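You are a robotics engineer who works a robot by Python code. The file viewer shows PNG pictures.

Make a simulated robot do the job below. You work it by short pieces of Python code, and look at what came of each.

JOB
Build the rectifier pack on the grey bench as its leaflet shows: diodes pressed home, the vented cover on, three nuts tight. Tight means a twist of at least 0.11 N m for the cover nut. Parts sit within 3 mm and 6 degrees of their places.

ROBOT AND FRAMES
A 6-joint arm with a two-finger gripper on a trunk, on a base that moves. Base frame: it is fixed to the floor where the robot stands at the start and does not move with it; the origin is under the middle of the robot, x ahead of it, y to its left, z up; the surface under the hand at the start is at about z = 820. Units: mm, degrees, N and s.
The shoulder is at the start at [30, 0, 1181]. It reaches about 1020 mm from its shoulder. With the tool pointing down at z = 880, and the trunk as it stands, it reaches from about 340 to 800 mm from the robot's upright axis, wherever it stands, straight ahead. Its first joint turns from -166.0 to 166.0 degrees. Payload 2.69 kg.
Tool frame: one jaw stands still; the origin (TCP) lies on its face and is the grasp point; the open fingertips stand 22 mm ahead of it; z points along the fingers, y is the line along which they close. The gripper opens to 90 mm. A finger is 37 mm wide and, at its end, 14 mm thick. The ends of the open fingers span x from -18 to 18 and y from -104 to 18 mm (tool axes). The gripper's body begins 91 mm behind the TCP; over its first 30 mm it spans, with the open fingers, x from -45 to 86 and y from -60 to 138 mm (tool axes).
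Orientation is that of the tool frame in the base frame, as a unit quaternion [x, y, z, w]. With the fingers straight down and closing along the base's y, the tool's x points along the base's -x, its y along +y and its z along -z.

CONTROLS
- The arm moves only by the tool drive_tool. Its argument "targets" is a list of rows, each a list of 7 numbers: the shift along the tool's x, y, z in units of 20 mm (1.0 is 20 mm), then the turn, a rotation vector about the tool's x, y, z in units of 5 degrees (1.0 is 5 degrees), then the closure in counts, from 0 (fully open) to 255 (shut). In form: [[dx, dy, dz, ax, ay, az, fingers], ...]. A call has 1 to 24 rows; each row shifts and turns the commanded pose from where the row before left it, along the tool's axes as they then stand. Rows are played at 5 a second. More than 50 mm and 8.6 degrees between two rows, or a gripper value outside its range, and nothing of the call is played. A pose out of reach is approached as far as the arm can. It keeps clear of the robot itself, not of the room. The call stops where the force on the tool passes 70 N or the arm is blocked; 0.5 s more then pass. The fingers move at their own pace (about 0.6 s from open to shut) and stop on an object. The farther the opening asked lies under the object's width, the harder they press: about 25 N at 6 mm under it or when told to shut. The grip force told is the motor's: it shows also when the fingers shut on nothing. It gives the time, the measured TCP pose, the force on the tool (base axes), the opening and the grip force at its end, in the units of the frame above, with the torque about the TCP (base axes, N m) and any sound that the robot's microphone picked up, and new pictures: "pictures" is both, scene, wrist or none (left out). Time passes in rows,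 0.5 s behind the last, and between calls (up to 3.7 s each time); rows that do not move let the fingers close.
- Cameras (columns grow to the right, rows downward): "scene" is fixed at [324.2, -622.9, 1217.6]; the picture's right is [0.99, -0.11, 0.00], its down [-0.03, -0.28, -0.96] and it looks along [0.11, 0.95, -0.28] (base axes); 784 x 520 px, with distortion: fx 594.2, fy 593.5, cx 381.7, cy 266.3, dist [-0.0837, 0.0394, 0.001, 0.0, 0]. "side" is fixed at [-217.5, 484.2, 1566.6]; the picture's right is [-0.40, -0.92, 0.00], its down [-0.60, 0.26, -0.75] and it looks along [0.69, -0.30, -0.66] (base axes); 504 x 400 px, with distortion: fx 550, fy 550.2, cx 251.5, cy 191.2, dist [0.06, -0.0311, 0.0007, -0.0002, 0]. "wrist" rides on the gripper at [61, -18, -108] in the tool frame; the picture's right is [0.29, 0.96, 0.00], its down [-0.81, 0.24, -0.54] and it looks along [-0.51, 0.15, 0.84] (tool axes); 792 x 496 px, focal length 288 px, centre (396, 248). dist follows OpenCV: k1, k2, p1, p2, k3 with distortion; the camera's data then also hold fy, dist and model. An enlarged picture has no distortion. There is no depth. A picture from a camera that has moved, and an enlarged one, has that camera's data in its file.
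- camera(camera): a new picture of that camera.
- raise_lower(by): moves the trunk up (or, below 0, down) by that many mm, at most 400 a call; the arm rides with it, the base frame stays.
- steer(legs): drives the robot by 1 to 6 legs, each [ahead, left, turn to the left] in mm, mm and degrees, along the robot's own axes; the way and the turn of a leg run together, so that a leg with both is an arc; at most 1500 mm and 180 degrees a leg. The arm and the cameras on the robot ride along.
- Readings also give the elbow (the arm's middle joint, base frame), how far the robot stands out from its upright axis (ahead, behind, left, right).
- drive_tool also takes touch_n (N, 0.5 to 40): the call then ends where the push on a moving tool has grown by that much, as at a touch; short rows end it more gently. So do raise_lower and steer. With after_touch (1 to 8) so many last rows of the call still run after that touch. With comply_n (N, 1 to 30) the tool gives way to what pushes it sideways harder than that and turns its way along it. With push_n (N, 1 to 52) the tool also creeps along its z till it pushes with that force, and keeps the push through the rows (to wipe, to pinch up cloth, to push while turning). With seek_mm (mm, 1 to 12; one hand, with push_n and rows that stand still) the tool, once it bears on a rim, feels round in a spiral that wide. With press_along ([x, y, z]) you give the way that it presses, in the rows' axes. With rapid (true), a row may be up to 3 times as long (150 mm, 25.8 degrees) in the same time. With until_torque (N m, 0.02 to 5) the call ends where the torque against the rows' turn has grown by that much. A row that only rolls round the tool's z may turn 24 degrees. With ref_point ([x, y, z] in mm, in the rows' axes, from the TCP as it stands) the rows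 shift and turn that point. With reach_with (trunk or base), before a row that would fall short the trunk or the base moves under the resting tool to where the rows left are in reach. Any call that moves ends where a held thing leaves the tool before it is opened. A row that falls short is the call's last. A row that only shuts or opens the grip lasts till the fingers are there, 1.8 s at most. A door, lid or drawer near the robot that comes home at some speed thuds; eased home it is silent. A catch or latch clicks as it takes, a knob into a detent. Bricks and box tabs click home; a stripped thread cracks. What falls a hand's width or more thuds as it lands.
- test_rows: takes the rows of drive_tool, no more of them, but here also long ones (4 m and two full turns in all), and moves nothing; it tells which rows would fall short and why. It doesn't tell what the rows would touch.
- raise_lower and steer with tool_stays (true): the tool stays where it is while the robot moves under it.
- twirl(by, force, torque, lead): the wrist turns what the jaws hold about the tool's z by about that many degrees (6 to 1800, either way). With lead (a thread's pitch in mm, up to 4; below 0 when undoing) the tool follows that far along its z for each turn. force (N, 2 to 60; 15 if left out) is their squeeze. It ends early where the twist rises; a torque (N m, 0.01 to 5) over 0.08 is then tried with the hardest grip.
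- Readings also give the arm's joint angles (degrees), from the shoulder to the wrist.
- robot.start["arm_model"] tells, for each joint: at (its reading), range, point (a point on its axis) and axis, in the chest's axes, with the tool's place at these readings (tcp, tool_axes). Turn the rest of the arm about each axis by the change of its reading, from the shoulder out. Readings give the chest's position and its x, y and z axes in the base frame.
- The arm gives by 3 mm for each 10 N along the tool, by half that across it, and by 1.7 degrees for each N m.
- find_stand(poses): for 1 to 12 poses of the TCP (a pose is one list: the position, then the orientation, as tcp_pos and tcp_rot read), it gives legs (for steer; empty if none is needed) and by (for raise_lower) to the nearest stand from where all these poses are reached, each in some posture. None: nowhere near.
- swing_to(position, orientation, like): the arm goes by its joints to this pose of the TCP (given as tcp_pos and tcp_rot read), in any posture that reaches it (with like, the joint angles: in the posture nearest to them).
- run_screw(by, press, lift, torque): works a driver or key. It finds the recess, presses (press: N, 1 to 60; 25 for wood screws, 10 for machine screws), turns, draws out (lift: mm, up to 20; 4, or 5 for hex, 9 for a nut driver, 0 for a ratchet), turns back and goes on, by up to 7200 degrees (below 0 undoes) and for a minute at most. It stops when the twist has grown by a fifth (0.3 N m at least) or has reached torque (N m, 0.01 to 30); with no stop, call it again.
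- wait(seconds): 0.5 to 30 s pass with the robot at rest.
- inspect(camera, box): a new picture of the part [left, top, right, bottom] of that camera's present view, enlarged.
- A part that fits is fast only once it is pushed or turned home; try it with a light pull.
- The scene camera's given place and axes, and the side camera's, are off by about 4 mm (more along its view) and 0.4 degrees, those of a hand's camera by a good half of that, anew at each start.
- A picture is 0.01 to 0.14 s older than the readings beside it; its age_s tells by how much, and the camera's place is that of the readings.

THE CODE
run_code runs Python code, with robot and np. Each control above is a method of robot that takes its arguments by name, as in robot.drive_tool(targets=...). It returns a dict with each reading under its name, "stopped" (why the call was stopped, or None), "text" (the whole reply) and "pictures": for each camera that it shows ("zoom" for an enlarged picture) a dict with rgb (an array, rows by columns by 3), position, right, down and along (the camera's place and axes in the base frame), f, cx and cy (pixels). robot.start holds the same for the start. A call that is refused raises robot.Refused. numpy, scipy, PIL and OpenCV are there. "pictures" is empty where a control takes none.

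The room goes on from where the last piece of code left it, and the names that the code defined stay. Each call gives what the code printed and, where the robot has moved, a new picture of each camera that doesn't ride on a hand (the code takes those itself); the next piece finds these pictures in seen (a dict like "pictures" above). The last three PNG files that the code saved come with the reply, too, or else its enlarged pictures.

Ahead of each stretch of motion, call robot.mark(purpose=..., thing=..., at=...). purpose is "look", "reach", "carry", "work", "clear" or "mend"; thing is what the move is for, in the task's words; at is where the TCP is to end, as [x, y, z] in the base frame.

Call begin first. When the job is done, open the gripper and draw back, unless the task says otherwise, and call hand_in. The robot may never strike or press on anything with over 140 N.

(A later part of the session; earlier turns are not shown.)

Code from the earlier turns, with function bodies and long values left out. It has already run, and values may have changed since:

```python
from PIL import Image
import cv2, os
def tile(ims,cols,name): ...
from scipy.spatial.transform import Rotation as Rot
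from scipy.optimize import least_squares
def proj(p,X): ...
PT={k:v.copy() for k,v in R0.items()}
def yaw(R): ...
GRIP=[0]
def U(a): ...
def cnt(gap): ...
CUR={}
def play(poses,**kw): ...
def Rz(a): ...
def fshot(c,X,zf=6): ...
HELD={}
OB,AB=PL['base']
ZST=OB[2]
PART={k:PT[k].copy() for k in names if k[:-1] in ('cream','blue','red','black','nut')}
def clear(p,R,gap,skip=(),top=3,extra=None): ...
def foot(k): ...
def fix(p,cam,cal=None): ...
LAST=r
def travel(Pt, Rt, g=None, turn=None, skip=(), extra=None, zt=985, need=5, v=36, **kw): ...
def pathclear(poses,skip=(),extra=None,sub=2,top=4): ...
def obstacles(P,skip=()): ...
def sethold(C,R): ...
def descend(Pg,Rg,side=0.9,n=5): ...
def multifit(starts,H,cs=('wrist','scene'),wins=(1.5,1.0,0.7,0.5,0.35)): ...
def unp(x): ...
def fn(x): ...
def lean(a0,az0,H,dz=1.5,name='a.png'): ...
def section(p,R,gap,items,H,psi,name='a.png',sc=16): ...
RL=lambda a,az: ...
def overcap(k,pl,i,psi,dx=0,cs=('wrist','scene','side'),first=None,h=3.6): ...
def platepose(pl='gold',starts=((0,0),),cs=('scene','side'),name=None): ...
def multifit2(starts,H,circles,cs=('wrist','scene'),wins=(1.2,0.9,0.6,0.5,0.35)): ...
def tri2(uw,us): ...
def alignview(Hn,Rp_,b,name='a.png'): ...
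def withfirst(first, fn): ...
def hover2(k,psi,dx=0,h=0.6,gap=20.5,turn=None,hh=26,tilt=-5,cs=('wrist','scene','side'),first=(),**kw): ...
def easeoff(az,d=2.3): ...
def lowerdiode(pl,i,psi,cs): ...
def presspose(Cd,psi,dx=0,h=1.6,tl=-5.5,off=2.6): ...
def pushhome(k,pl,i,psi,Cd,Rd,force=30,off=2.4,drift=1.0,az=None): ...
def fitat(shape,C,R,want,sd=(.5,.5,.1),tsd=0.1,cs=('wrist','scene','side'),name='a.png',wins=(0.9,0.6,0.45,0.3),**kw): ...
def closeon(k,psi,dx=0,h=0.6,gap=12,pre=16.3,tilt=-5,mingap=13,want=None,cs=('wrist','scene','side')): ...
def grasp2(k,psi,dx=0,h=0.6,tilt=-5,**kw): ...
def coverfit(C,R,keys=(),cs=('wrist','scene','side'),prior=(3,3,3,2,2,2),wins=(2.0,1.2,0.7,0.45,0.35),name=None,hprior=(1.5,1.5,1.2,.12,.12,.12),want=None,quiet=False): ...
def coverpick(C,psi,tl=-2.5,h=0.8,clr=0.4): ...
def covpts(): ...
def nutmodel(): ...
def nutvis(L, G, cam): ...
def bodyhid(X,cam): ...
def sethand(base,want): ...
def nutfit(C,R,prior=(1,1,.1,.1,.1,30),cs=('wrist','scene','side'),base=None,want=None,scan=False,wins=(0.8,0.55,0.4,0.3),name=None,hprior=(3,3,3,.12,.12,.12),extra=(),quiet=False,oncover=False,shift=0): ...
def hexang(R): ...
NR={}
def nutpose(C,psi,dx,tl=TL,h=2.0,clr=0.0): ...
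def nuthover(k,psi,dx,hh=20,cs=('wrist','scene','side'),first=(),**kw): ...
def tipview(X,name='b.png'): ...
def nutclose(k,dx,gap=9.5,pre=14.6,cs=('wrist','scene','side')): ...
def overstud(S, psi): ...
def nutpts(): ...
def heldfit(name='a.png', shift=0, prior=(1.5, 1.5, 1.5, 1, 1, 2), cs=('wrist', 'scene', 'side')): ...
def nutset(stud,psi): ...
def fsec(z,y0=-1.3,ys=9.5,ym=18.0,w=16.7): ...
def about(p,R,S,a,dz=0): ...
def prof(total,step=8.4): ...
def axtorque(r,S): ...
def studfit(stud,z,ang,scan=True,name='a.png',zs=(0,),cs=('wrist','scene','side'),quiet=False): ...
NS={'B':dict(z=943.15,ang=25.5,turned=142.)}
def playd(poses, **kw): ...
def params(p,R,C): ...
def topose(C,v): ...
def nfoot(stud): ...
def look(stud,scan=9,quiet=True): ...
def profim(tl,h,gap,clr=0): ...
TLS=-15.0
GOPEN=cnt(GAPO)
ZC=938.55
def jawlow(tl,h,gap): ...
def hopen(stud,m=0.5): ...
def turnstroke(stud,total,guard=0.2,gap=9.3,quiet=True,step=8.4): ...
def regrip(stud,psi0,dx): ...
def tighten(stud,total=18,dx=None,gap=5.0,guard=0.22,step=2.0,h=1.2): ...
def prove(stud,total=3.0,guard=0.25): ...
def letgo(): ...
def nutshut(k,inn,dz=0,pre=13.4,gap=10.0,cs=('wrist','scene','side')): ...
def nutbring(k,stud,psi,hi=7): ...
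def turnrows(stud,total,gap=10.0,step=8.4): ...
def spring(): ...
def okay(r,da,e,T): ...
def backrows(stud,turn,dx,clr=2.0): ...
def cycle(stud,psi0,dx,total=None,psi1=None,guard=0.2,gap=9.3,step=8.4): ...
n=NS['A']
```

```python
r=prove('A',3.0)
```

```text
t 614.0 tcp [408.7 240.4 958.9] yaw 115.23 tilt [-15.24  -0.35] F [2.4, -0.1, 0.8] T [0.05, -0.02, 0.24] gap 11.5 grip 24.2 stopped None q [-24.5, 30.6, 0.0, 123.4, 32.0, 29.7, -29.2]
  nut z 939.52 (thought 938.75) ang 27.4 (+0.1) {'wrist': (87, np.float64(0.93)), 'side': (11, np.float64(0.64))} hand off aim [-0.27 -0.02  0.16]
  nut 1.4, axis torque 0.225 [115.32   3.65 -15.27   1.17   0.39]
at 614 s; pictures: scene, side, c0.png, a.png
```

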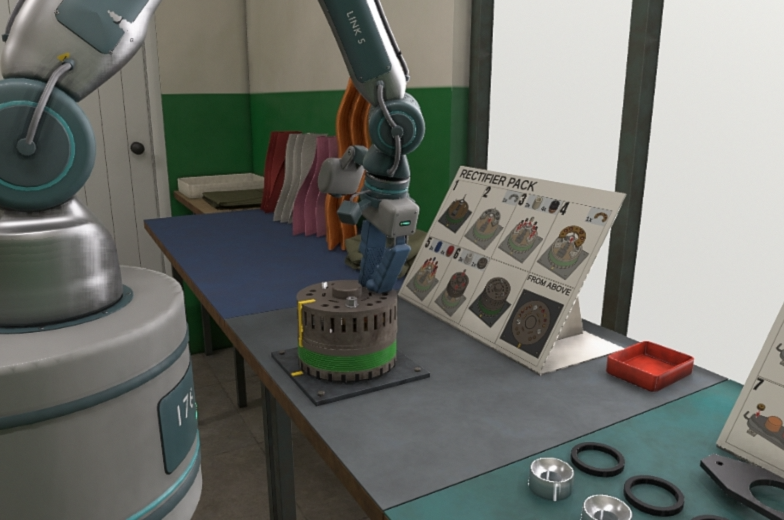

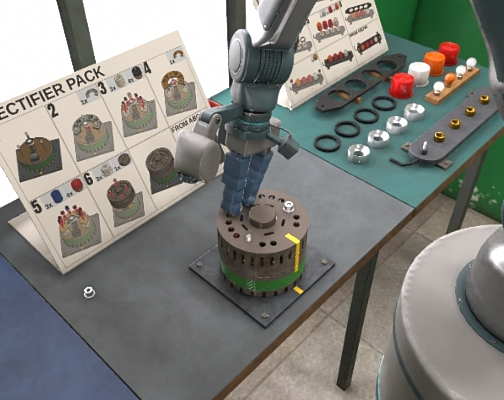

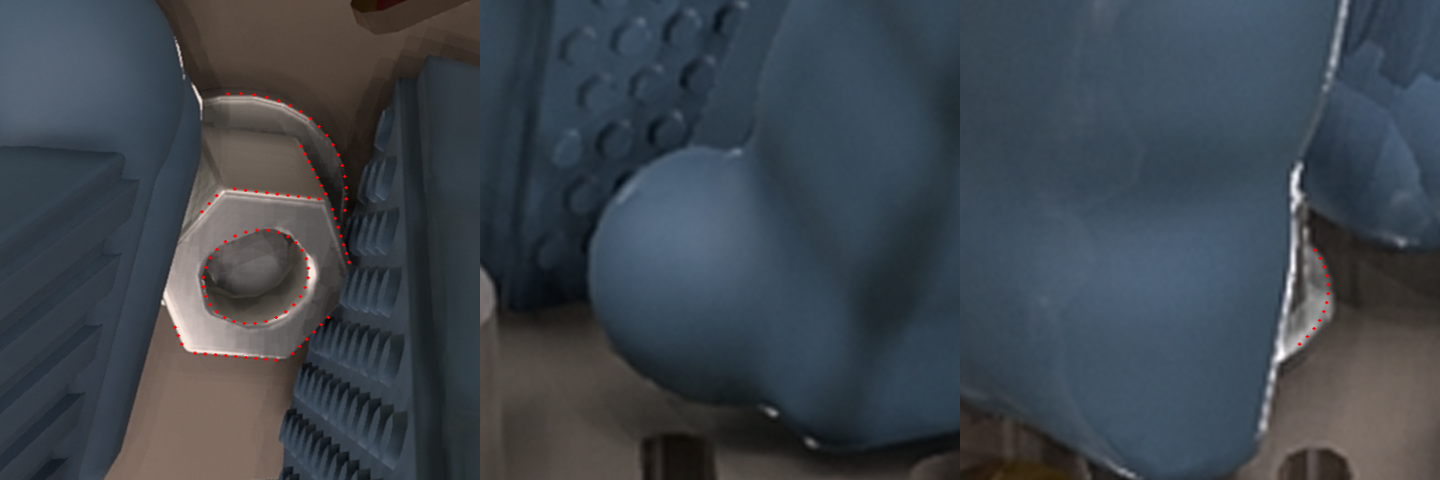

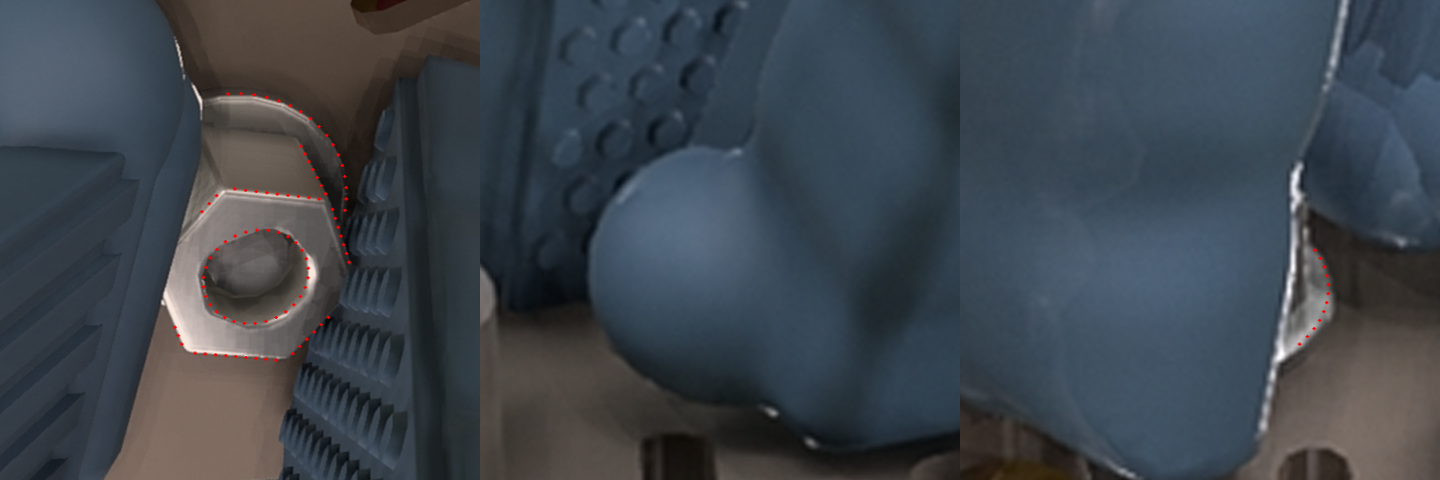

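```python
Cs=np.r_[PT['studC'][:2],940]
for psi in (300,296,292,288,284,180,176,172,168):
    print(psi,[ (clear(*topose(Cs,[psi,dx,-15.3,1,0.5]),11.7,('studC','bearing','cover'),top=1)[0][:2],clear(*topose(Cs,[psi,dx,-15,2,2]),16.5,('studC','bearing','cover'),top=1)[0][0]) for dx in (8,9)])
def longrows(poses):
    rows=[]; p,R=CUR['p'],CUR['R']
    for q,Q in poses:
        rows.append(list((q-p)@R/20)+list(np.degrees(Rot.from_matrix(R.T@Q).as_rotvec())/5)+[GRIP[0]]); p,R=q,Q
    return rows
ps=[(CUR['p']+[0,0,30],CUR['R'])]+[topose(Cs,[psi,9,-15,1.4,0]) for psi in (175,200,230,260,280,285,290,294,298,302)]
t=robot.test_rows(targets=longrows(ps)); print(t['text'])
ps=[(CUR['p']+[0,0,30],CUR['R'])]+[nutpose(foot('nut3')+[0,0,z],psi,8.5) for psi,z in ((189,100),(249,20),(249,0))]
t=robot.test_rows(targets=longrows(ps)); print(t['text'])
print([j['range'] for j in robot.start['arm_model']['joints']] if 'joints' in robot.start['arm_model'] else robot.start['arm_model'].keys())
```

```text
300 [((3.1, 'fix'), 2.1), ((3.5, 'fix'), 2.5)]
296 [((3.7, 'fix'), 2.7), ((4.1, 'fix'), 3.1)]
292 [((4.3, 'fix'), 3.3), ((4.8, 'fix'), 3.7)]
288 [((4.9, 'fix'), 3.8), ((5.4, 'fix'), 4.3)]
284 [((5.3, 'fix'), 4.3), ((5.9, 'fix'), 4.9)]
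180 [((4.7, 'jaw'), 3.3), ((5.6, 'jaw'), 4.2)]
176 [((4.0, 'jaw'), 2.4), ((4.8, 'jaw'), 3.3)]
172 [((2.9, 'jaw'), 1.4), ((3.9, 'jaw'), 2.3)]
168 [((0.6, 'jaw'), 0.2), ((1.6, 'jaw'), 1.2)]
every row is in reach
every row is in reach
dict_keys(['at', 'range', 'point', 'axis', 'slides', 'tcp', 'tool_axes'])
at 614 s; pictures: scene, side
```

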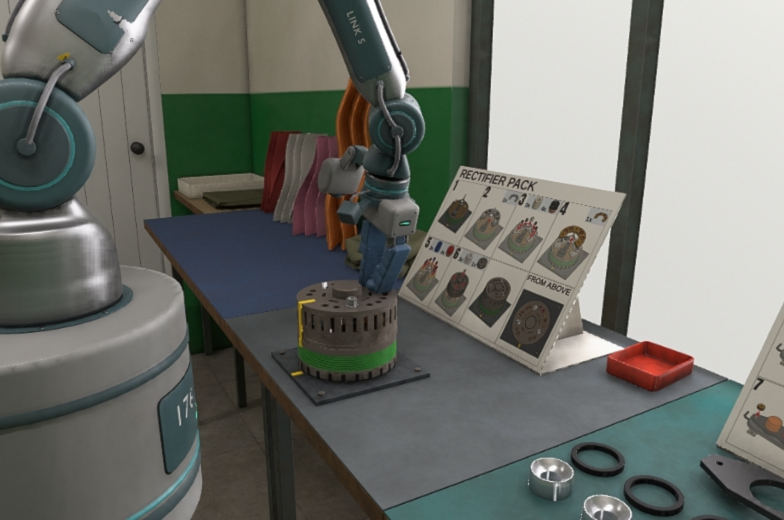

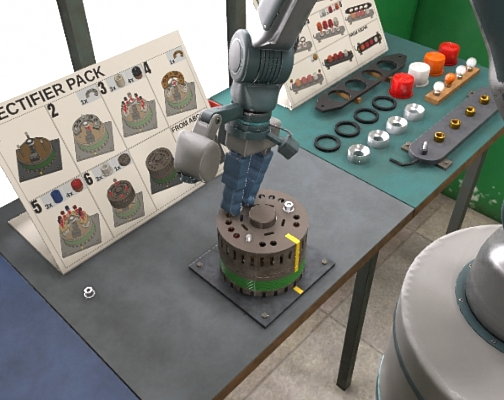

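```python
AM=robot.start['arm_model']; print(AM['range'],AM['slides']); print([k for k in LAST.keys()])
print({k:LAST[k] for k in LAST if 'chest' in k or 'joint' in k})
```

```text
[[-164.0, 164.0], [-84.0, 118.0], [0.0, 0.0], [2.0, 147.0], [-164.0, 164.0], [-115.0, 115.0], [-172.0, 172.0]] [False, False, False, False, False, False, False]
['stopped', 'text', 't', 'tcp_pos', 'tcp_rot', 'contact_force', 'wrist_torque', 'finger_gap', 'grasp_force', 'joint angles', 'elbow', "joints allow a turn about the tool's z of", 'trunk travel left (down, up)', 'robot x, y, heading', 'stands out', 'chest position', 'chest axes', 'pictures']
{'joint angles': [-24.5, 30.6, 0.0, 123.4, 32.0, 29.7, -29.2], "joints allow a turn about the tool's z of": [200.0, -140.0], 'chest position': [3.4, 2.2, 1181.7], 'chest axes': [[1.0, 0.0, -0.0027], [0.0, 1.0, -0.001], [0.0027, 0.001, 1.0]]}
at 614 s; pictures: none, as the robot has not moved
```

```python
print(LAST['robot x, y, heading'])
def fkarm(q):
    p=np.array(AM['tcp'],float); Rm=np.array(AM['tool_axes'],float).T
    for j in range(6,-1,-1):
        Q=Rot.from_rotvec(np.array(AM['axis'][j])*np.radians(q[j]-AM['at'][j])).as_matrix(); o=np.array(AM['point'][j]); p=o+Q@(p-o); Rm=Q@Rm
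    A=np.array(LAST['chest axes']).T; return np.array(LAST['chest position'])+A@p,A@Rm
q0=np.array(LAST['joint angles']); print(fkarm(q0)[0],yaw(fkarm(q0)[1]))
def ikarm(p,R,q):
    def f(x):
        a,B=fkarm(np.r_[x[:2],0,x[2:]]); return np.r_[a-p,200*Rot.from_matrix(B.T@R).as_rotvec()]
    x=least_squares(f,np.r_[q[:2],q[3:]]).x; return np.r_[x[:2],0,x[2:]]
q=q0
for psi in (150,176,200,230,260,280,288,292,296,300):
    q=ikarm(*topose(Cs,[psi,9,-15,1.4,0]),q); print(psi,q.round(1))
```

```text
[-1.6, 0.3, -0.1]
[405.67 241.65 962.3 ] 115.28157865404634
150 [-32.   29.2   0.  126.7  24.4  33.7 -49.5]
176 [-34.6  30.5   0.  123.7  15.1  38.6 -64.3]
200 [-37.5  31.1   0.  122.3   6.9  41.1 -78.3]
230 [-41.3  30.9   0.  122.7  -3.4  41.2 -95.9]
260 [ -44.6   29.7    0.   125.4  -14.    38.  -113.3]
280 [ -46.2   28.5    0.   128.2  -21.7   34.2 -124.6]
288 [ -46.7   27.9    0.   129.5  -25.    32.4 -129. ]
292 [ -46.8   27.6    0.   130.1  -26.7   31.4 -131.1]
296 [ -47.    27.3    0.   130.8  -28.4   30.4 -133.3]
300 [ -47.1   27.     0.   131.5  -30.2   29.4 -135.5]
at 614 s; pictures: none, as the robot has not moved
```

```python
def letgo():
    p,R=CUR['p'],CUR['R']; y=U(yaw(R))
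    return [(p+[0,0,.7],R,GOPEN),(p+y*0.8+[0,0,1.6],R,GOPEN),(p+y*1.6+[0,0,5],R,GOPEN),(p+y*2+[0,0,14],R,GOPEN)]
Pg,Rg=nutpose(foot('nut3'),248.7,8.5,clr=1.5)
poses=withfirst(letgo(),lambda: travel(Pg+[0,0,20],Rg,g=None,v=29))
cl=[clear(q,Q,17,('nut3',),top=1)[0] for q,Q,g in poses]
for (q,Q,g),c in zip(poses,cl): print(q.round(1),round(yaw(Q)),c)
assert min(c[0] for c in cl[4:])>9
nuthover('nut3',248.7,8.5,first=letgo(),cs=('wrist','side'))
print(hexang(NR['nut3'])%60, foot('nut3'), params(CUR['p'],CUR['R'],foot('nut3')), clear(CUR['p'],CUR['R'],16.5,('nut3',)))
```

```text
Traceback (most recent call last):
  File "code205", line 5, in <lambda>
    poses=withfirst(letgo(),lambda: travel(Pg+[0,0,20],Rg,g=None,v=29))
                                    ~~~~~~^^^^^^^^^^^^^^^^^^^^^^^^^^^^
  File "code44", line 18, in travel
    c0={(a,b):w for w,a,b in clear(p,CUR['R'],max(13,90.4-0.351*GRIP[0]),skip,top=12,extra=extra)}; c1={(a,b):w for w,a,b in clear(Pt,Rt,max(13,90.4-0.351*poses[-1][2]),skip,top=12,extra=extra)}
                             ~~~~~^^^^^^^^^^^^^^^^^^^^^^^^^^^^^^^^^^^^^^^^^^^^^^^^^^^^^^^^^^^^^^^
  File "code27", line 43, in clear
    out+=[(round(v,1),n,k) for k,v in obstacles(p+Q@R.T,skip).items()]
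                                      ~~~~~~~~~^^^^^^^^^^^^^^
  File "code19", line 33, in Rz
    def Rz(a): return Rot.from_euler('z',a,degrees=True).as_matrix()
                      ~~~~~~~~~~~~~~^^^^^^^^^^^^^^^^^^^^
TypeError: float() argument must be a string or a real number, not 'dict'
at 614 s; pictures: none, as the robot has not moved
```

```python
import dis, types
ARMMODEL=robot.start['arm_model']
def gnames(co):
    s={i.argval for i in dis.get_instructions(co) if i.opname=='LOAD_GLOBAL'}
    for c_ in co.co_consts:
        if isinstance(c_,types.CodeType): s|=gnames(c_)
    return s
mine=set('AM q0 G E dl J u sel S Pl Rt v v0 v1 va g C R T a e da r w z im ims X m f out c first ZC Cs ps t q Q n k p cl psi dx Pg Rg poses'.split())
for nm,fn in list(globals().items()):
    if isinstance(fn,types.FunctionType) and fn.__globals__ is globals():
        h_=gnames(fn.__code__)&mine
        if h_: print(nm,h_)
print(gnames(obstacles.__code__))
ins=[i for i in dis.get_instructions(obstacles.__code__)]
print(' '.join(str(i.argrepr) for i in ins if i.argrepr and i.opname not in('CALL','PUSH_NULL'))[:2500])
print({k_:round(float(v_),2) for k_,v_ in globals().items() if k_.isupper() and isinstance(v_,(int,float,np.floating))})
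```

```text
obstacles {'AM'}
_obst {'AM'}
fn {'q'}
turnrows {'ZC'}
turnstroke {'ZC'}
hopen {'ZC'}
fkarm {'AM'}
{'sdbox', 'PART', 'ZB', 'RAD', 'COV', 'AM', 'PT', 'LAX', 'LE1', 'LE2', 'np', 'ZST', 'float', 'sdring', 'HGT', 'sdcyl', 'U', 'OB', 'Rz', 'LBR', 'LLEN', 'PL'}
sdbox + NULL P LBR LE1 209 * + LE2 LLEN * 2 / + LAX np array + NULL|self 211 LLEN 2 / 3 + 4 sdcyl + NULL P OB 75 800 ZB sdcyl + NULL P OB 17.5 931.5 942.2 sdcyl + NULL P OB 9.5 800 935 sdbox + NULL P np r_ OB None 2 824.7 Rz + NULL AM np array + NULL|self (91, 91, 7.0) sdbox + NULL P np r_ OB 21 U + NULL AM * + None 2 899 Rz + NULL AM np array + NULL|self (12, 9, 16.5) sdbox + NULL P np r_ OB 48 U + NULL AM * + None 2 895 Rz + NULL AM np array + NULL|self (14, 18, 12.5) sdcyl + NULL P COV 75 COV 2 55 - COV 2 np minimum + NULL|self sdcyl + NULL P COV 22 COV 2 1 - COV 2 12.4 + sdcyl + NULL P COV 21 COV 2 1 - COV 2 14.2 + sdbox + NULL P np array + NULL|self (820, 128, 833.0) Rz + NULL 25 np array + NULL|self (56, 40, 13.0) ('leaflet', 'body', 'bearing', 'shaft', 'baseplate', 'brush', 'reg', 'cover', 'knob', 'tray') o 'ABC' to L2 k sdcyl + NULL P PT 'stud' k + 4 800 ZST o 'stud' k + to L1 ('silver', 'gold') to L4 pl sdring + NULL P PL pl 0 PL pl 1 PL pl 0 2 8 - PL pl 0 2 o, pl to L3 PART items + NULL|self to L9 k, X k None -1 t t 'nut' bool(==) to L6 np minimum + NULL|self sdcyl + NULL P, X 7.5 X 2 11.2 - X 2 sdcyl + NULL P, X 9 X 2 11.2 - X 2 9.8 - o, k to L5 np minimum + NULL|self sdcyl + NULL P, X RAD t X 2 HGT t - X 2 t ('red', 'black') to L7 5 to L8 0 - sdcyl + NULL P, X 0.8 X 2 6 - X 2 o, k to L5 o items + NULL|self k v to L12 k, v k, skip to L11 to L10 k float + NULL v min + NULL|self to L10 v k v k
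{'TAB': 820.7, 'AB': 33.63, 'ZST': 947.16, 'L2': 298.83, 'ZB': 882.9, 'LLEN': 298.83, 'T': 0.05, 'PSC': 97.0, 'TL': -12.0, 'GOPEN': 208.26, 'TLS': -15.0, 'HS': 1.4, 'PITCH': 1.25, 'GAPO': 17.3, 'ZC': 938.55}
at 614 s; pictures: none, as the robot has not moved
```

```python
def fkarm(q):
    M_=ARMMODEL; p=np.array(M_['tcp'],float); Rm=np.array(M_['tool_axes'],float).T
    for j in range(6,-1,-1):
        Q=Rot.from_rotvec(np.array(M_['axis'][j])*np.radians(q[j]-M_['at'][j])).as_matrix(); o=np.array(M_['point'][j]); p=o+Q@(p-o); Rm=Q@Rm
    A=np.array(LAST['chest axes']).T; return np.array(LAST['chest position'])+A@p,A@Rm
AM=AB+180
X=np.r_[OB[:2],828]+np.array([[91,91,0],[91,-91,0],[-91,-91,0],[-91,91,0]])@Rz(AM).T
ims=[]
for c in ('scene','side'):
    z=fshot(c,np.r_[OB[:2],850],2.5); qq=fix(z,c); im=z['rgb'].copy()
    cv2.polylines(im,[proj(qq,X).round().astype(np.int32)],True,(255,0,0),1); ims.append(cv2.resize(im,(784,560)))
tile(ims,2,'a.png')
```

```text
at 614 s; pictures: a.png
```

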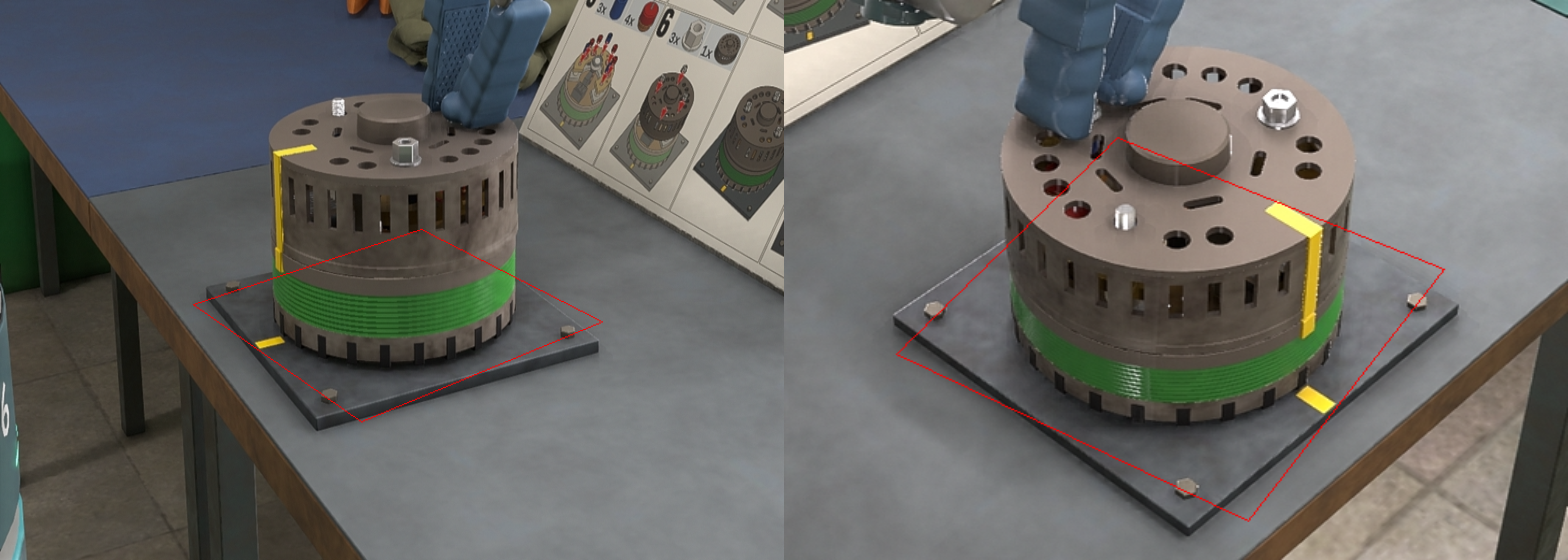

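```python
AM=202.7
X=np.r_[OB[:2],828]+np.array([[91,91,0],[91,-91,0],[-91,-91,0],[-91,91,0]])@Rz(AM).T
z=fshot('side',np.r_[OB[:2],850],2.5); qq=fix(z,'side'); im=z['rgb'].copy()
cv2.polylines(im,[proj(qq,X).round().astype(np.int32)],True,(255,0,0),1); Image.fromarray(im).save('b.png')
Pg,Rg=nutpose(foot('nut3'),248.7,8.5,clr=1.5)
poses=withfirst(letgo(),lambda: travel(Pg+[0,0,20],Rg,g=None,v=29))
cl=[clear(q,Q,17,('nut3',),top=1)[0] for q,Q,g in poses]
for (q,Q,g),c in zip(poses,cl): print(q.round(1),round(yaw(Q)),c)
assert min(c[0] for c in cl[4:])>9
nuthover('nut3',248.7,8.5,first=letgo(),cs=('wrist','side'))
print(hexang(NR['nut3'])%60, foot('nut3'), params(CUR['p'],CUR['R'],foot('nut3')), clear(CUR['p'],CUR['R'],16.5,('nut3',)))
```

```text
26 rows (0.5, 0) [(10.8, 25, 'fix', 'nut3'), (12.0, 0, 'fix', 'studA'), (12.1, 0, 'jaw', 'knob'), (12.1, 0, 'jaw', 'studA')]
[408.2 241.9 960.9] 115 (-0.8, 'jaw', 'cover')
[407.8 242.7 961.8] 115 (0.1, 'jaw', 'cover')
[407.5 243.4 965.2] 115 (3.5, 'jaw', 'cover')
[407.3 243.7 974.2] 115 (9.9, 'fix', 'studA')
[407.4 245.6 978.6] 115 (12.3, 'jaw', 'studA')
[407.7 250.4 980.9] 115 (12.3, 'jaw', 'studA')
[408.  256.4 982.4] 119 (12.7, 'jaw', 'studA')
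[408.3 263.6 983.7] 124 (13.4, 'jaw', 'studA')
[408.8 272.3 984.8] 128 (15.5, 'jaw', 'studA')
[409.3 282.7 985.8] 134 (21.3, 'jaw', 'studA')
[409.9 294.8 986.7] 139 (25.5, 'jaw', 'cover')
[410.7 308.7 987. ] 145 (30.4, 'jaw', 'cover')
[411.5 324.2 986.6] 152 (40.0, 'jaw', 'cover')
[412.3 341.1 985.2] 159 (53.4, 'jaw', 'cover')
[413.3 359.  982.3] 166 (69.3, 'fix', 'cover')
[414.2 377.4 977.7] 174 (84.3, 'fix', 'cover')
[415.2 395.7 971.4] 182 (99.6, 'fix', 'cover')
[416.1 413.4 963.7] 190 (110.1, 'jaw', 'leaflet')
[416.9 430.3 954.9] 198 (99.8, 'jaw', 'leaflet')
[417.7 445.8 945.5] 205 (90.0, 'jaw', 'leaflet')
[418.5 459.7 935.7] 212 (79.4, 'jaw', 'leaflet')
[419.1 471.6 925.8] 219 (70.7, 'jaw', 'leaflet')
[419.6 481.  915.6] 225 (63.6, 'jaw', 'leaflet')
[419.9 487.5 905.3] 231 (56.9, 'jaw', 'leaflet')
[420.1 491.2 895.6] 236 (51.1, 'jaw', 'leaflet')
[420.2 493.  887. ] 240 (45.5, 'body', 'leaflet')
[420.2 493.8 879.7] 245 (39.8, 'body', 'leaflet')
[420.2 494.2 873.5] 249 (35.5, 'body', 'leaflet')
[420.2 494.3 868.2] 249 (32.8, 'body', 'leaflet')
[420.2 494.4 863.2] 249 (30.3, 'body', 'leaflet')
at pick [(20.4, 'body', 'leaflet'), (31.0, 'jaw', 'leaflet'), (59.2, 'fix', 'leaflet')]
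26 rows (0.5, 0) [(10.8, 25, 'fix', 'nut3'), (12.0, 0, 'fix', 'studA'), (12.1, 0, 'jaw', 'knob'), (12.1, 0, 'jaw', 'studA')]
t 621.1 tcp [422.8 492.9 861.1] yaw 248.35 tilt [-12.2   -0.24] F [-0.3, 0.2, 0.7] T [0.01, 0.02, 0.01] gap 16.5 grip 0.0 stopped None q [-52.7, 62.9, 0.0, 71.4, -3.7, 57.3, -103.3]
wrist n73 92%, side n64 78%
  nut [430.78 497.63 820.7 ] flat at 39.3 axis [ 0.01 -0.01] sd [0.06 0.03 0.05 0.05 0.05 0.7 ] in tool [  4.51 -18.2   39.04] [-0.2  12.14]
  hand tool [423.22 490.38 862.73] tip [421.51 486.28 842.2 ] yaw 248.41 tilt [-12.22  -0.22]
  off aim [ 2.98 -3.98 -0.51]
39.33668722387078 [430.78 497.63 820.7 ] [248.41   4.44 -12.22  21.5    8.49] [(28.5, 'body', 'leaflet'), (35.6, 'jaw', 'leaflet'), (61.5, 'fix', 'leaflet')]
at 621 s; pictures: scene, side, b.png, a.png
```

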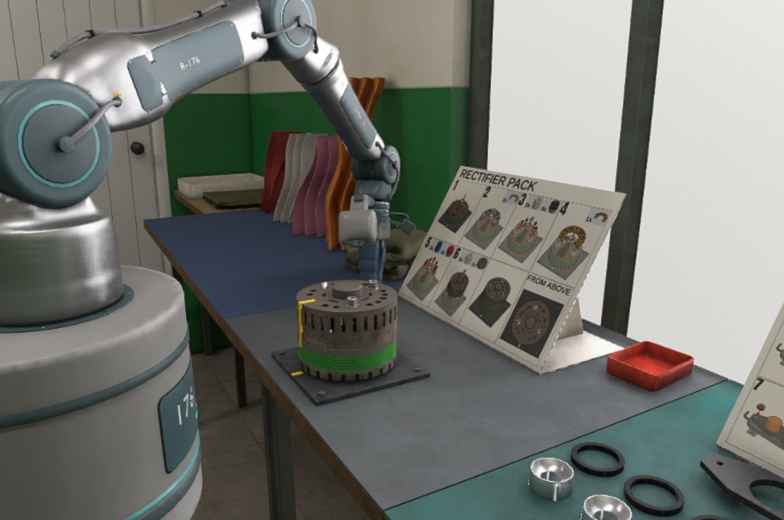

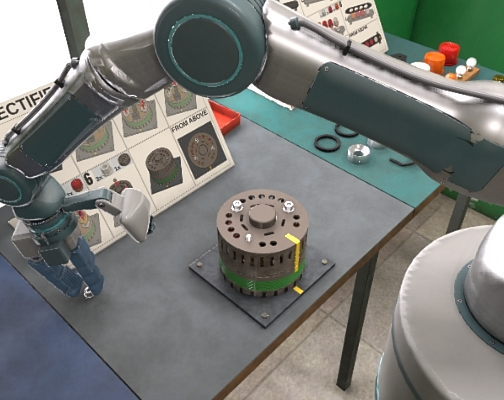

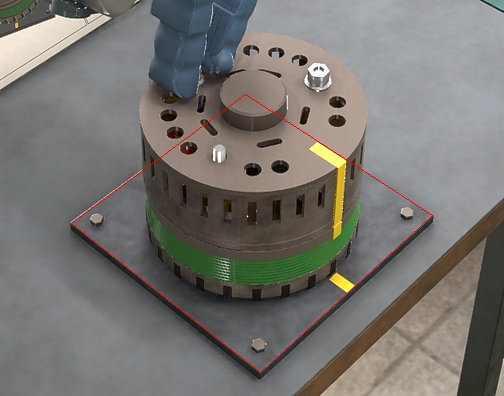

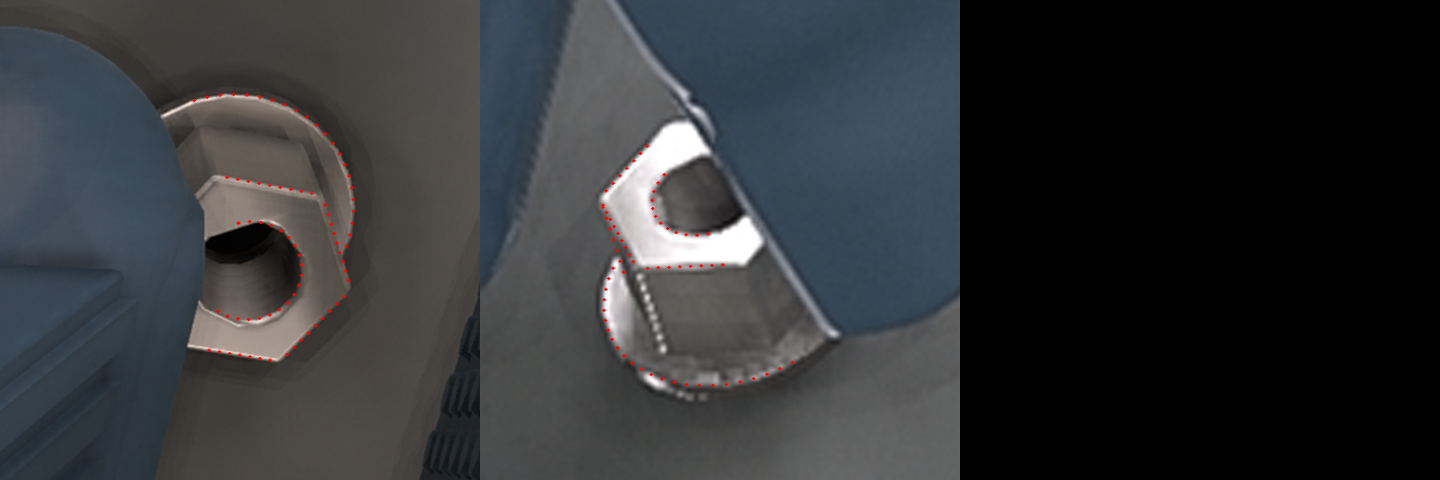

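```python
k='nut3'; psi=249.2; dx=8.3
r=play(descend(*nutpose(foot(k),psi,dx,h=2.3,clr=1.3),side=0.4),touch_n=6)
C,R=nutfit(foot(k),NR[k],prior=(.2,.2,.05,.05,.05,2),want=CUR['p'],shift=2,name='a.png',cs=('wrist','side')); PART[k][:2]=C[:2]; NR[k]=R
print(params(CUR['p'],CUR['R'],foot(k)),clear(CUR['p'],CUR['R'],16.3,(k,)))
tipview(foot(k)+[0,0,8])
```

```text
t 622.5 tcp [419.5 498.2 841.9] yaw 249.02 tilt [-11.78   0.08] F [0.4, 0.4, 0.2] T [-0.02, 0.0, 0.02] gap 16.5 grip 0.0 stopped None q [-53.2, 64.7, 0.0, 70.8, -4.0, 55.7, -103.3]
wrist n119 90%, side n11 100%
  nut [431.03 497.6  820.71] flat at 39.4 axis [ 0.02 -0.  ] sd [0.13 0.05 0.05 0.05 0.05 0.61] in tool [  9.27 -11.81  20.02] [ 0.08 11.7 ]
  hand tool [419.68 493.96 842.71] tip [418.16 489.95 822.16] yaw 249.00 tilt [-11.79   0.06]
[249.     9.27 -11.79   1.46   2.02] [(21.0, 'body', 'leaflet'), (32.8, 'jaw', 'leaflet'), (59.7, 'fix', 'leaflet')]
at 623 s; pictures: scene, side, a.png, b.png
```

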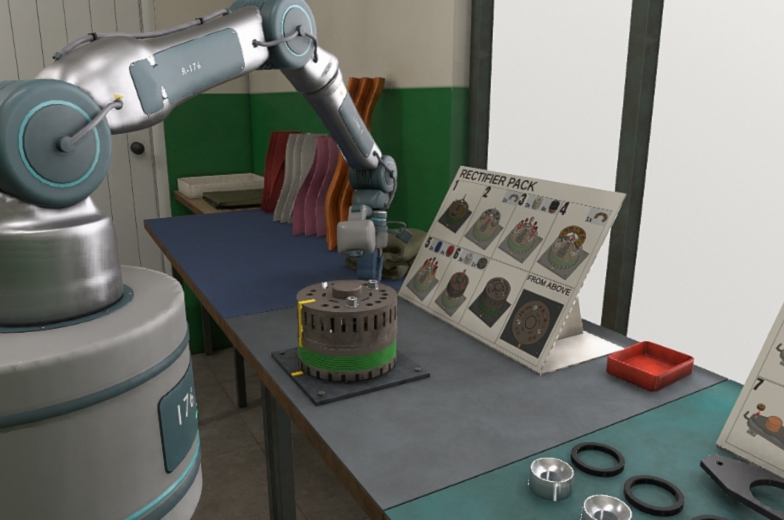

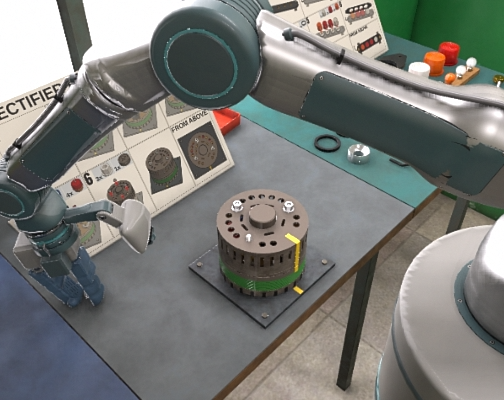

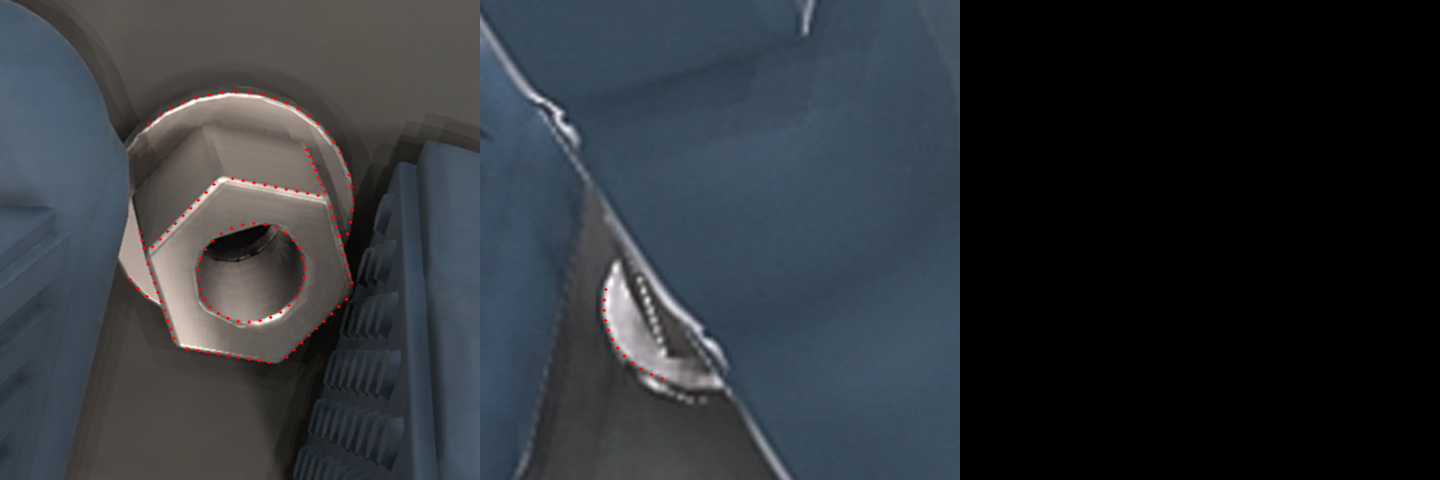

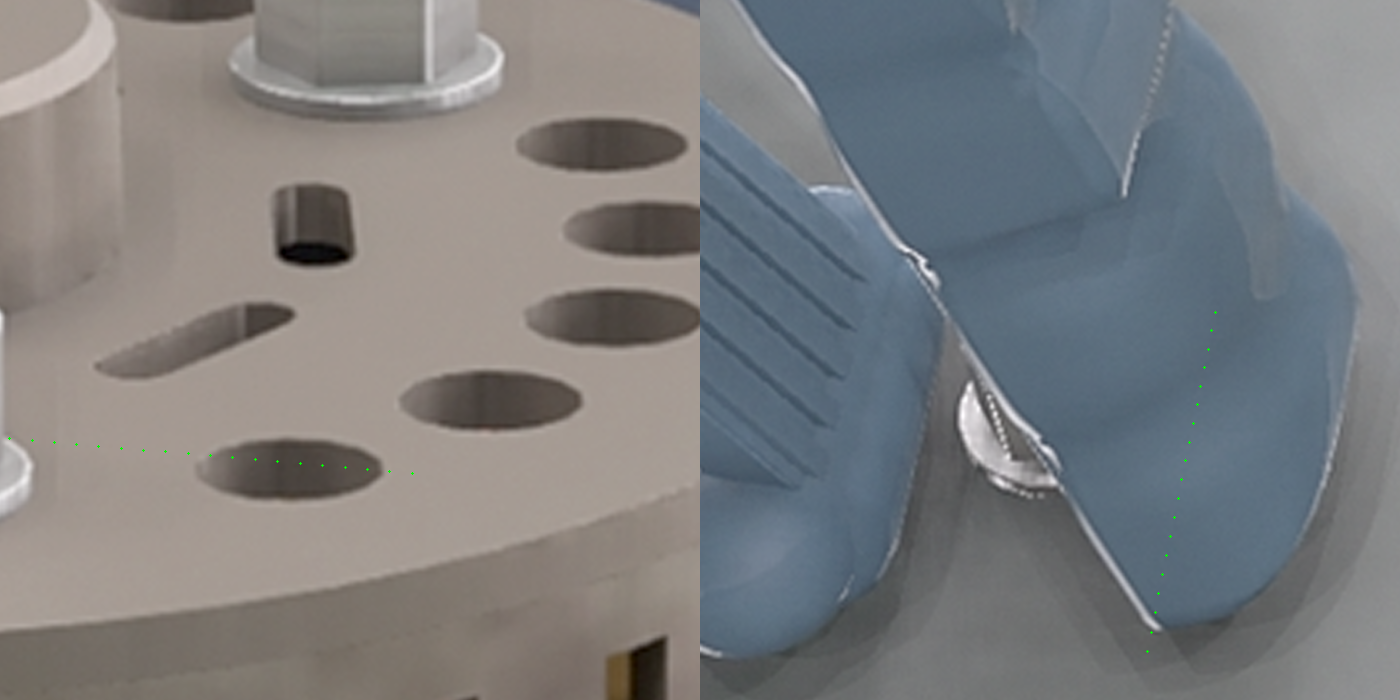

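```python
p,Rt0=CUR['p'],CUR['R']; y0=yaw(Rt0); q=p-1.6*U(y0)+1.0*U(y0+90)+[0,0,-0.5]; g0=GRIP[0]
r=play([(q,Rt0,g0)]+[(q,Rt0,cnt(13.4))]*2+[(q,Rt0,cnt(10.0))]*2)
C,R=nutfit(foot(k),NR[k],prior=(.6,.6,.1,2,2,3),want=q,name='a.png',cs=('wrist','side')); sethold(C,R); print(params(CUR['p'],CUR['R'],C))
```

```text
t 624.0 tcp [422.  498.6 842.5] yaw 249.03 tilt [-12.02   0.01] F [0.0, -0.6, 1.6] T [-0.05, -0.03, 0.02] gap 11.6 grip 10.3 stopped None q [-53.1, 65.2, 0.0, 70.0, -4.0, 56.3, -103.4]
  > mean force: [0.13, 0.02, 0.93]
wrist n86 79%
  nut [431.01 497.62 820.7 ] flat at 38.2 axis [-2.83 -2.44] sd [0.59 0.59 0.1  0.43 0.49 1.01] in tool [  7.71 -10.55  20.14] [-1.77 15.13]
  hand tool [421.63 494.64 842.59] tip [420.07 490.55 822.05] yaw 249.12 tilt [-12.02   0.01]
[249.12   7.71 -12.02   1.35   0.69]
at 624 s; pictures: scene, side, a.png
```

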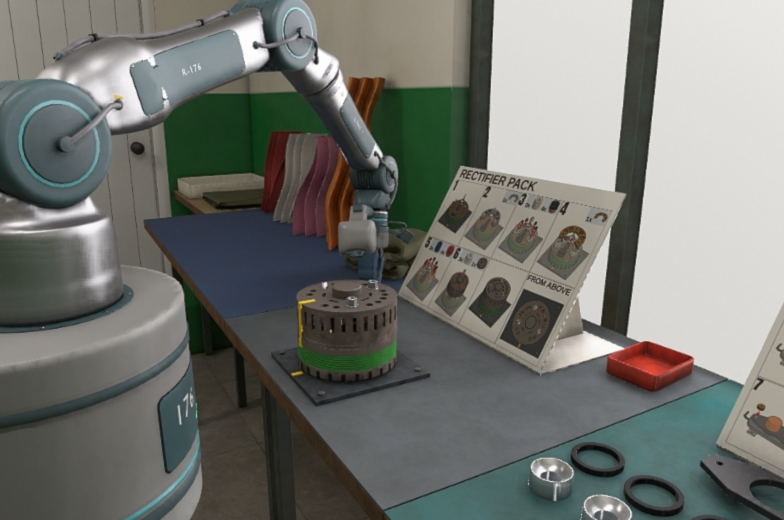

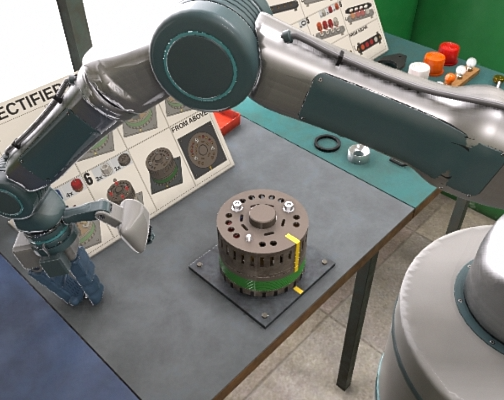

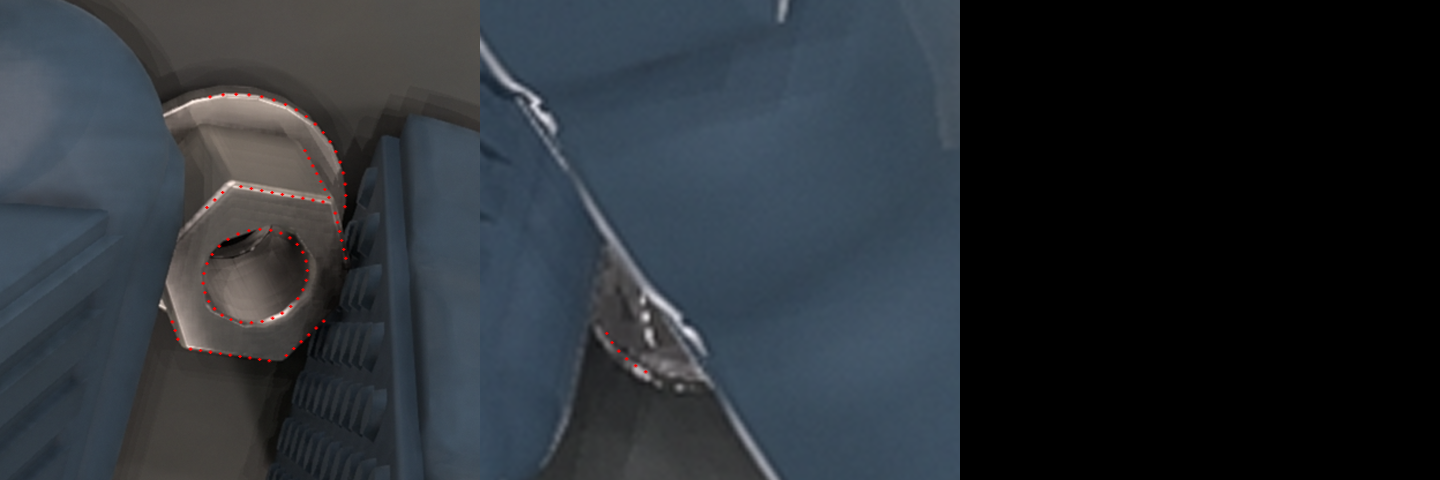

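```python
for s_ in 'AB': PART['nut'+s_]=np.r_[PT['stud'+s_][:2],ZC+11.4]
a_=HELD['R'][:,2].copy(); b_=a_.copy(); b_[0]=0; b_/=np.linalg.norm(b_)
HELD['R']=Rot.from_rotvec(np.cross(a_,b_)).as_matrix()@HELD['R']; print(HELD['c'],np.degrees(HELD['R'][:2,2]))
S=np.r_[PT['studC'][:2],ZST]; Pl,Rt=overstud(S,294)
poses=travel(Pl+[0,0,9],Rt,skip=('nut3',),extra=nutpts(),v=27,zt=990)
cl=[clear(q,Q,12,('nut3',),top=1,extra=nutpts())[0] for q,Q,g in poses]; print([(round(yaw(Q)),c[0],c[2]) for (q,Q,g),c in zip(poses,cl)])
assert min(c[0] for c in cl)>7
C,R=nutbring('nut3','C',294,hi=9)
```

```text
[  7.71 -10.55  20.14] [-0.   15.14]
14 rows (0.5, 0) [(9.0, 13, 'held', 'studC'), (11.2, 13, 'fix', 'knob'), (11.8, 13, 'fix', 'studC'), (14.4, 13, 'jaw', 'studC')]
[(249, 24.1, 'leaflet'), (252, 30.6, 'leaflet'), (254, 41.1, 'leaflet'), (258, 58.6, 'leaflet'), (262, 82.9, 'leaflet'), (267, 111.8, 'leaflet'), (272, 96.4, 'cover'), (276, 67.0, 'cover'), (281, 44.2, 'cover'), (285, 34.2, 'cover'), (289, 26.8, 'studC'), (292, 20.8, 'studC'), (294, 16.6, 'studC'), (294, 9.0, 'studC')]
14 rows (0.5, 0) [(9.0, 13, 'held', 'studC'), (11.2, 13, 'fix', 'knob'), (11.8, 13, 'fix', 'studC'), (14.4, 13, 'jaw', 'studC')]
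t 627.2 tcp [328.4 240.9 978.3] yaw 293.96 tilt [-15.19   0.18] F [0.9, 0.6, -0.4] T [0.05, 0.01, 0.0] gap 11.6 grip 9.7 stopped None q [-47.7, 25.1, 0.0, 129.9, -25.7, 33.7, -133.7]
wrist n76 84%, side n60 52%, holes n364 98%
  nut [333.89 247.75 956.32] flat at 25.4 axis [ 1.21 -1.48] sd [0.06 0.07 0.06 0.43 0.34 0.82] in tool [  7.83 -10.58  19.68] [ 0.51 16.76]
  hand tool [328.79 239.94 978.08] tip [331.03 234.92 957.81] yaw 293.97 tilt [-15.17   0.01]
  error [-0.52  1.78  9.16]
at 627 s; pictures: scene, side, a.png
```

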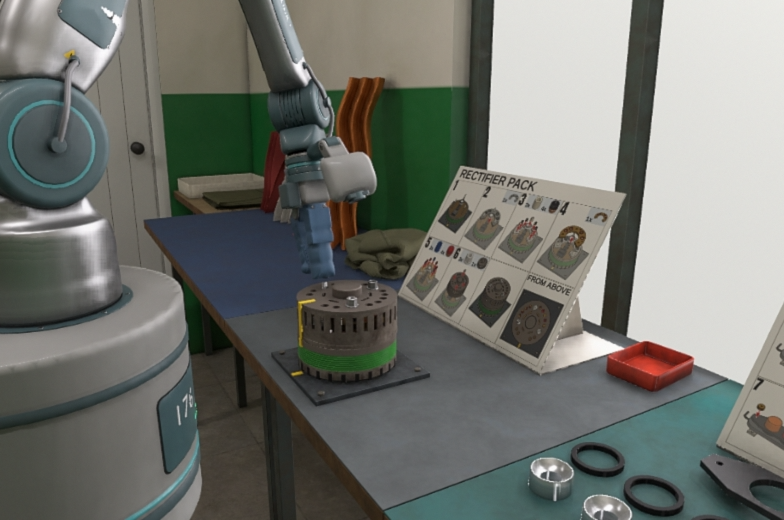

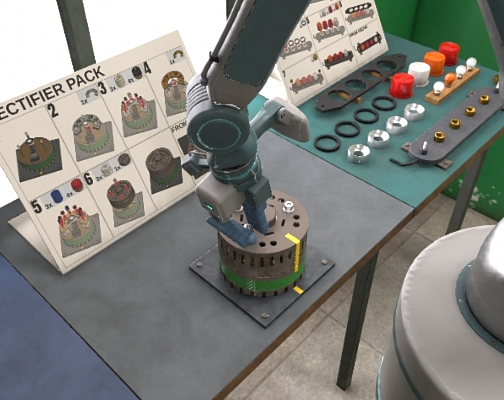

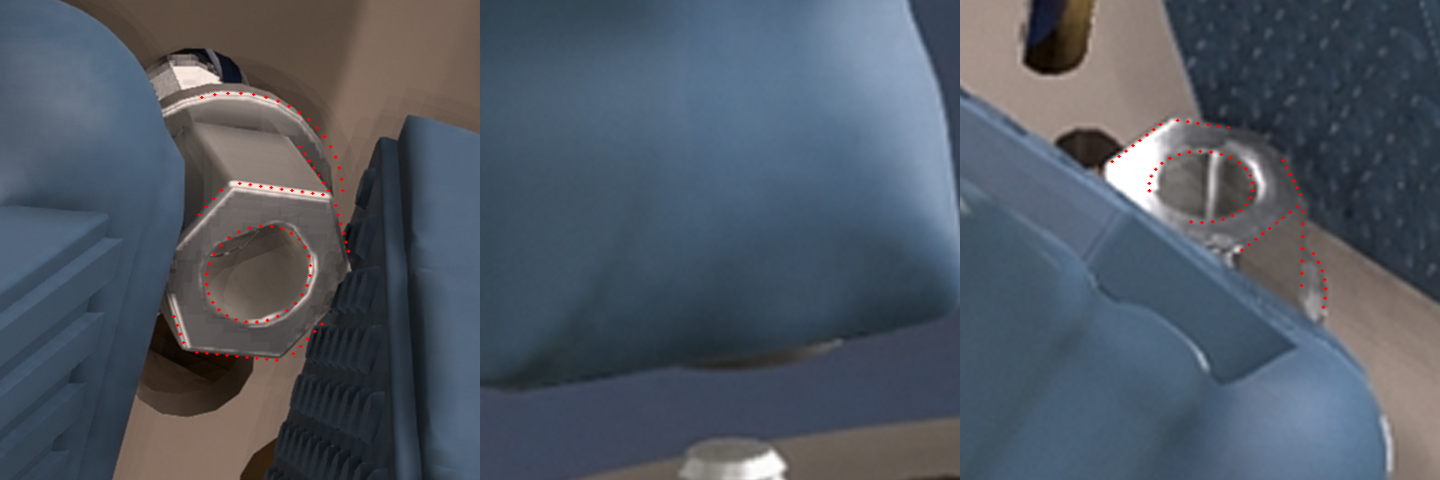

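```python
a_=HELD['R'][:,2].copy(); b_=np.array([0,np.sin(np.radians(15.7)),-np.cos(np.radians(15.7))])*np.array([1,np.sign(a_[1]),1]); print(a_,b_)
HELD['R']=Rot.from_rotvec(np.cross(a_,b_)).as_matrix()@HELD['R']
C,R=nutset('C',294); print(params(CUR['p'],CUR['R'],C))
```

```text
[ 0.01  0.29 -0.96] [ 0.    0.27 -0.96]
t 628.1 tcp [328.8 238.4 970.6] yaw 293.89 tilt [-15.98   0.03] F [0.7, -0.5, -0.6] T [-0.03, -0.01, -0.02] gap 11.6 grip 9.9 stopped None q [-47.8, 26.1, 0.0, 130.1, -27.4, 33.3, -131.8]
wrist n76 74%, side n72 78%, holes n362 99%
  nut [334.66 244.86 950.01] flat at 24.6 axis [ 1.43 -2.3 ] sd [0.07 0.06 0.05 0.34 0.34 0.73] in tool [  7.9  -10.41  19.87] [ 0.46 18.29]
  hand tool [329.25 237.49 971.96] tip [331.61 232.23 951.77] yaw 293.87 tilt [-15.93   0.08]
  error [ 0.25 -1.11  2.85]
t 630.6 tcp [328.1 242.  966.4] yaw 293.87 tilt [-16.01   0.14] F [0.3, 0.0, 1.2] T [-0.04, -0.01, -0.04] gap 11.6 grip 10.4 stopped stopped in row 10: the force on the tool changed by as much as was asked; the commanded pose now lies on the row's line, as far along as the tool got q [-48.1, 27.0, 0.0, 129.9, -28.0, 32.6, -130.9]
  > stopped in row 10: the force on the tool changed by as much as was asked; the commanded pose now lies on the row's line, as far along as the tool got
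wrist n78 82%, side n62 68%, holes n377 99%
  nut [333.86 246.62 943.61] flat at 25.2 axis [ 1.55 -1.21] sd [0.05 0.06 0.05 0.33 0.27 0.77] in tool [  7.44 -10.48  20.26] [ 1.05 17.46]
  hand tool [328.83 239.48 965.97] tip [331.22 234.21 945.78] yaw 293.87 tilt [-16.01   0.13]
  error [-0.54  0.65 -3.54]
[293.87   7.44 -16.01   2.16  -0.  ]
at 631 s; pictures: scene, side, a.png, b.png
```

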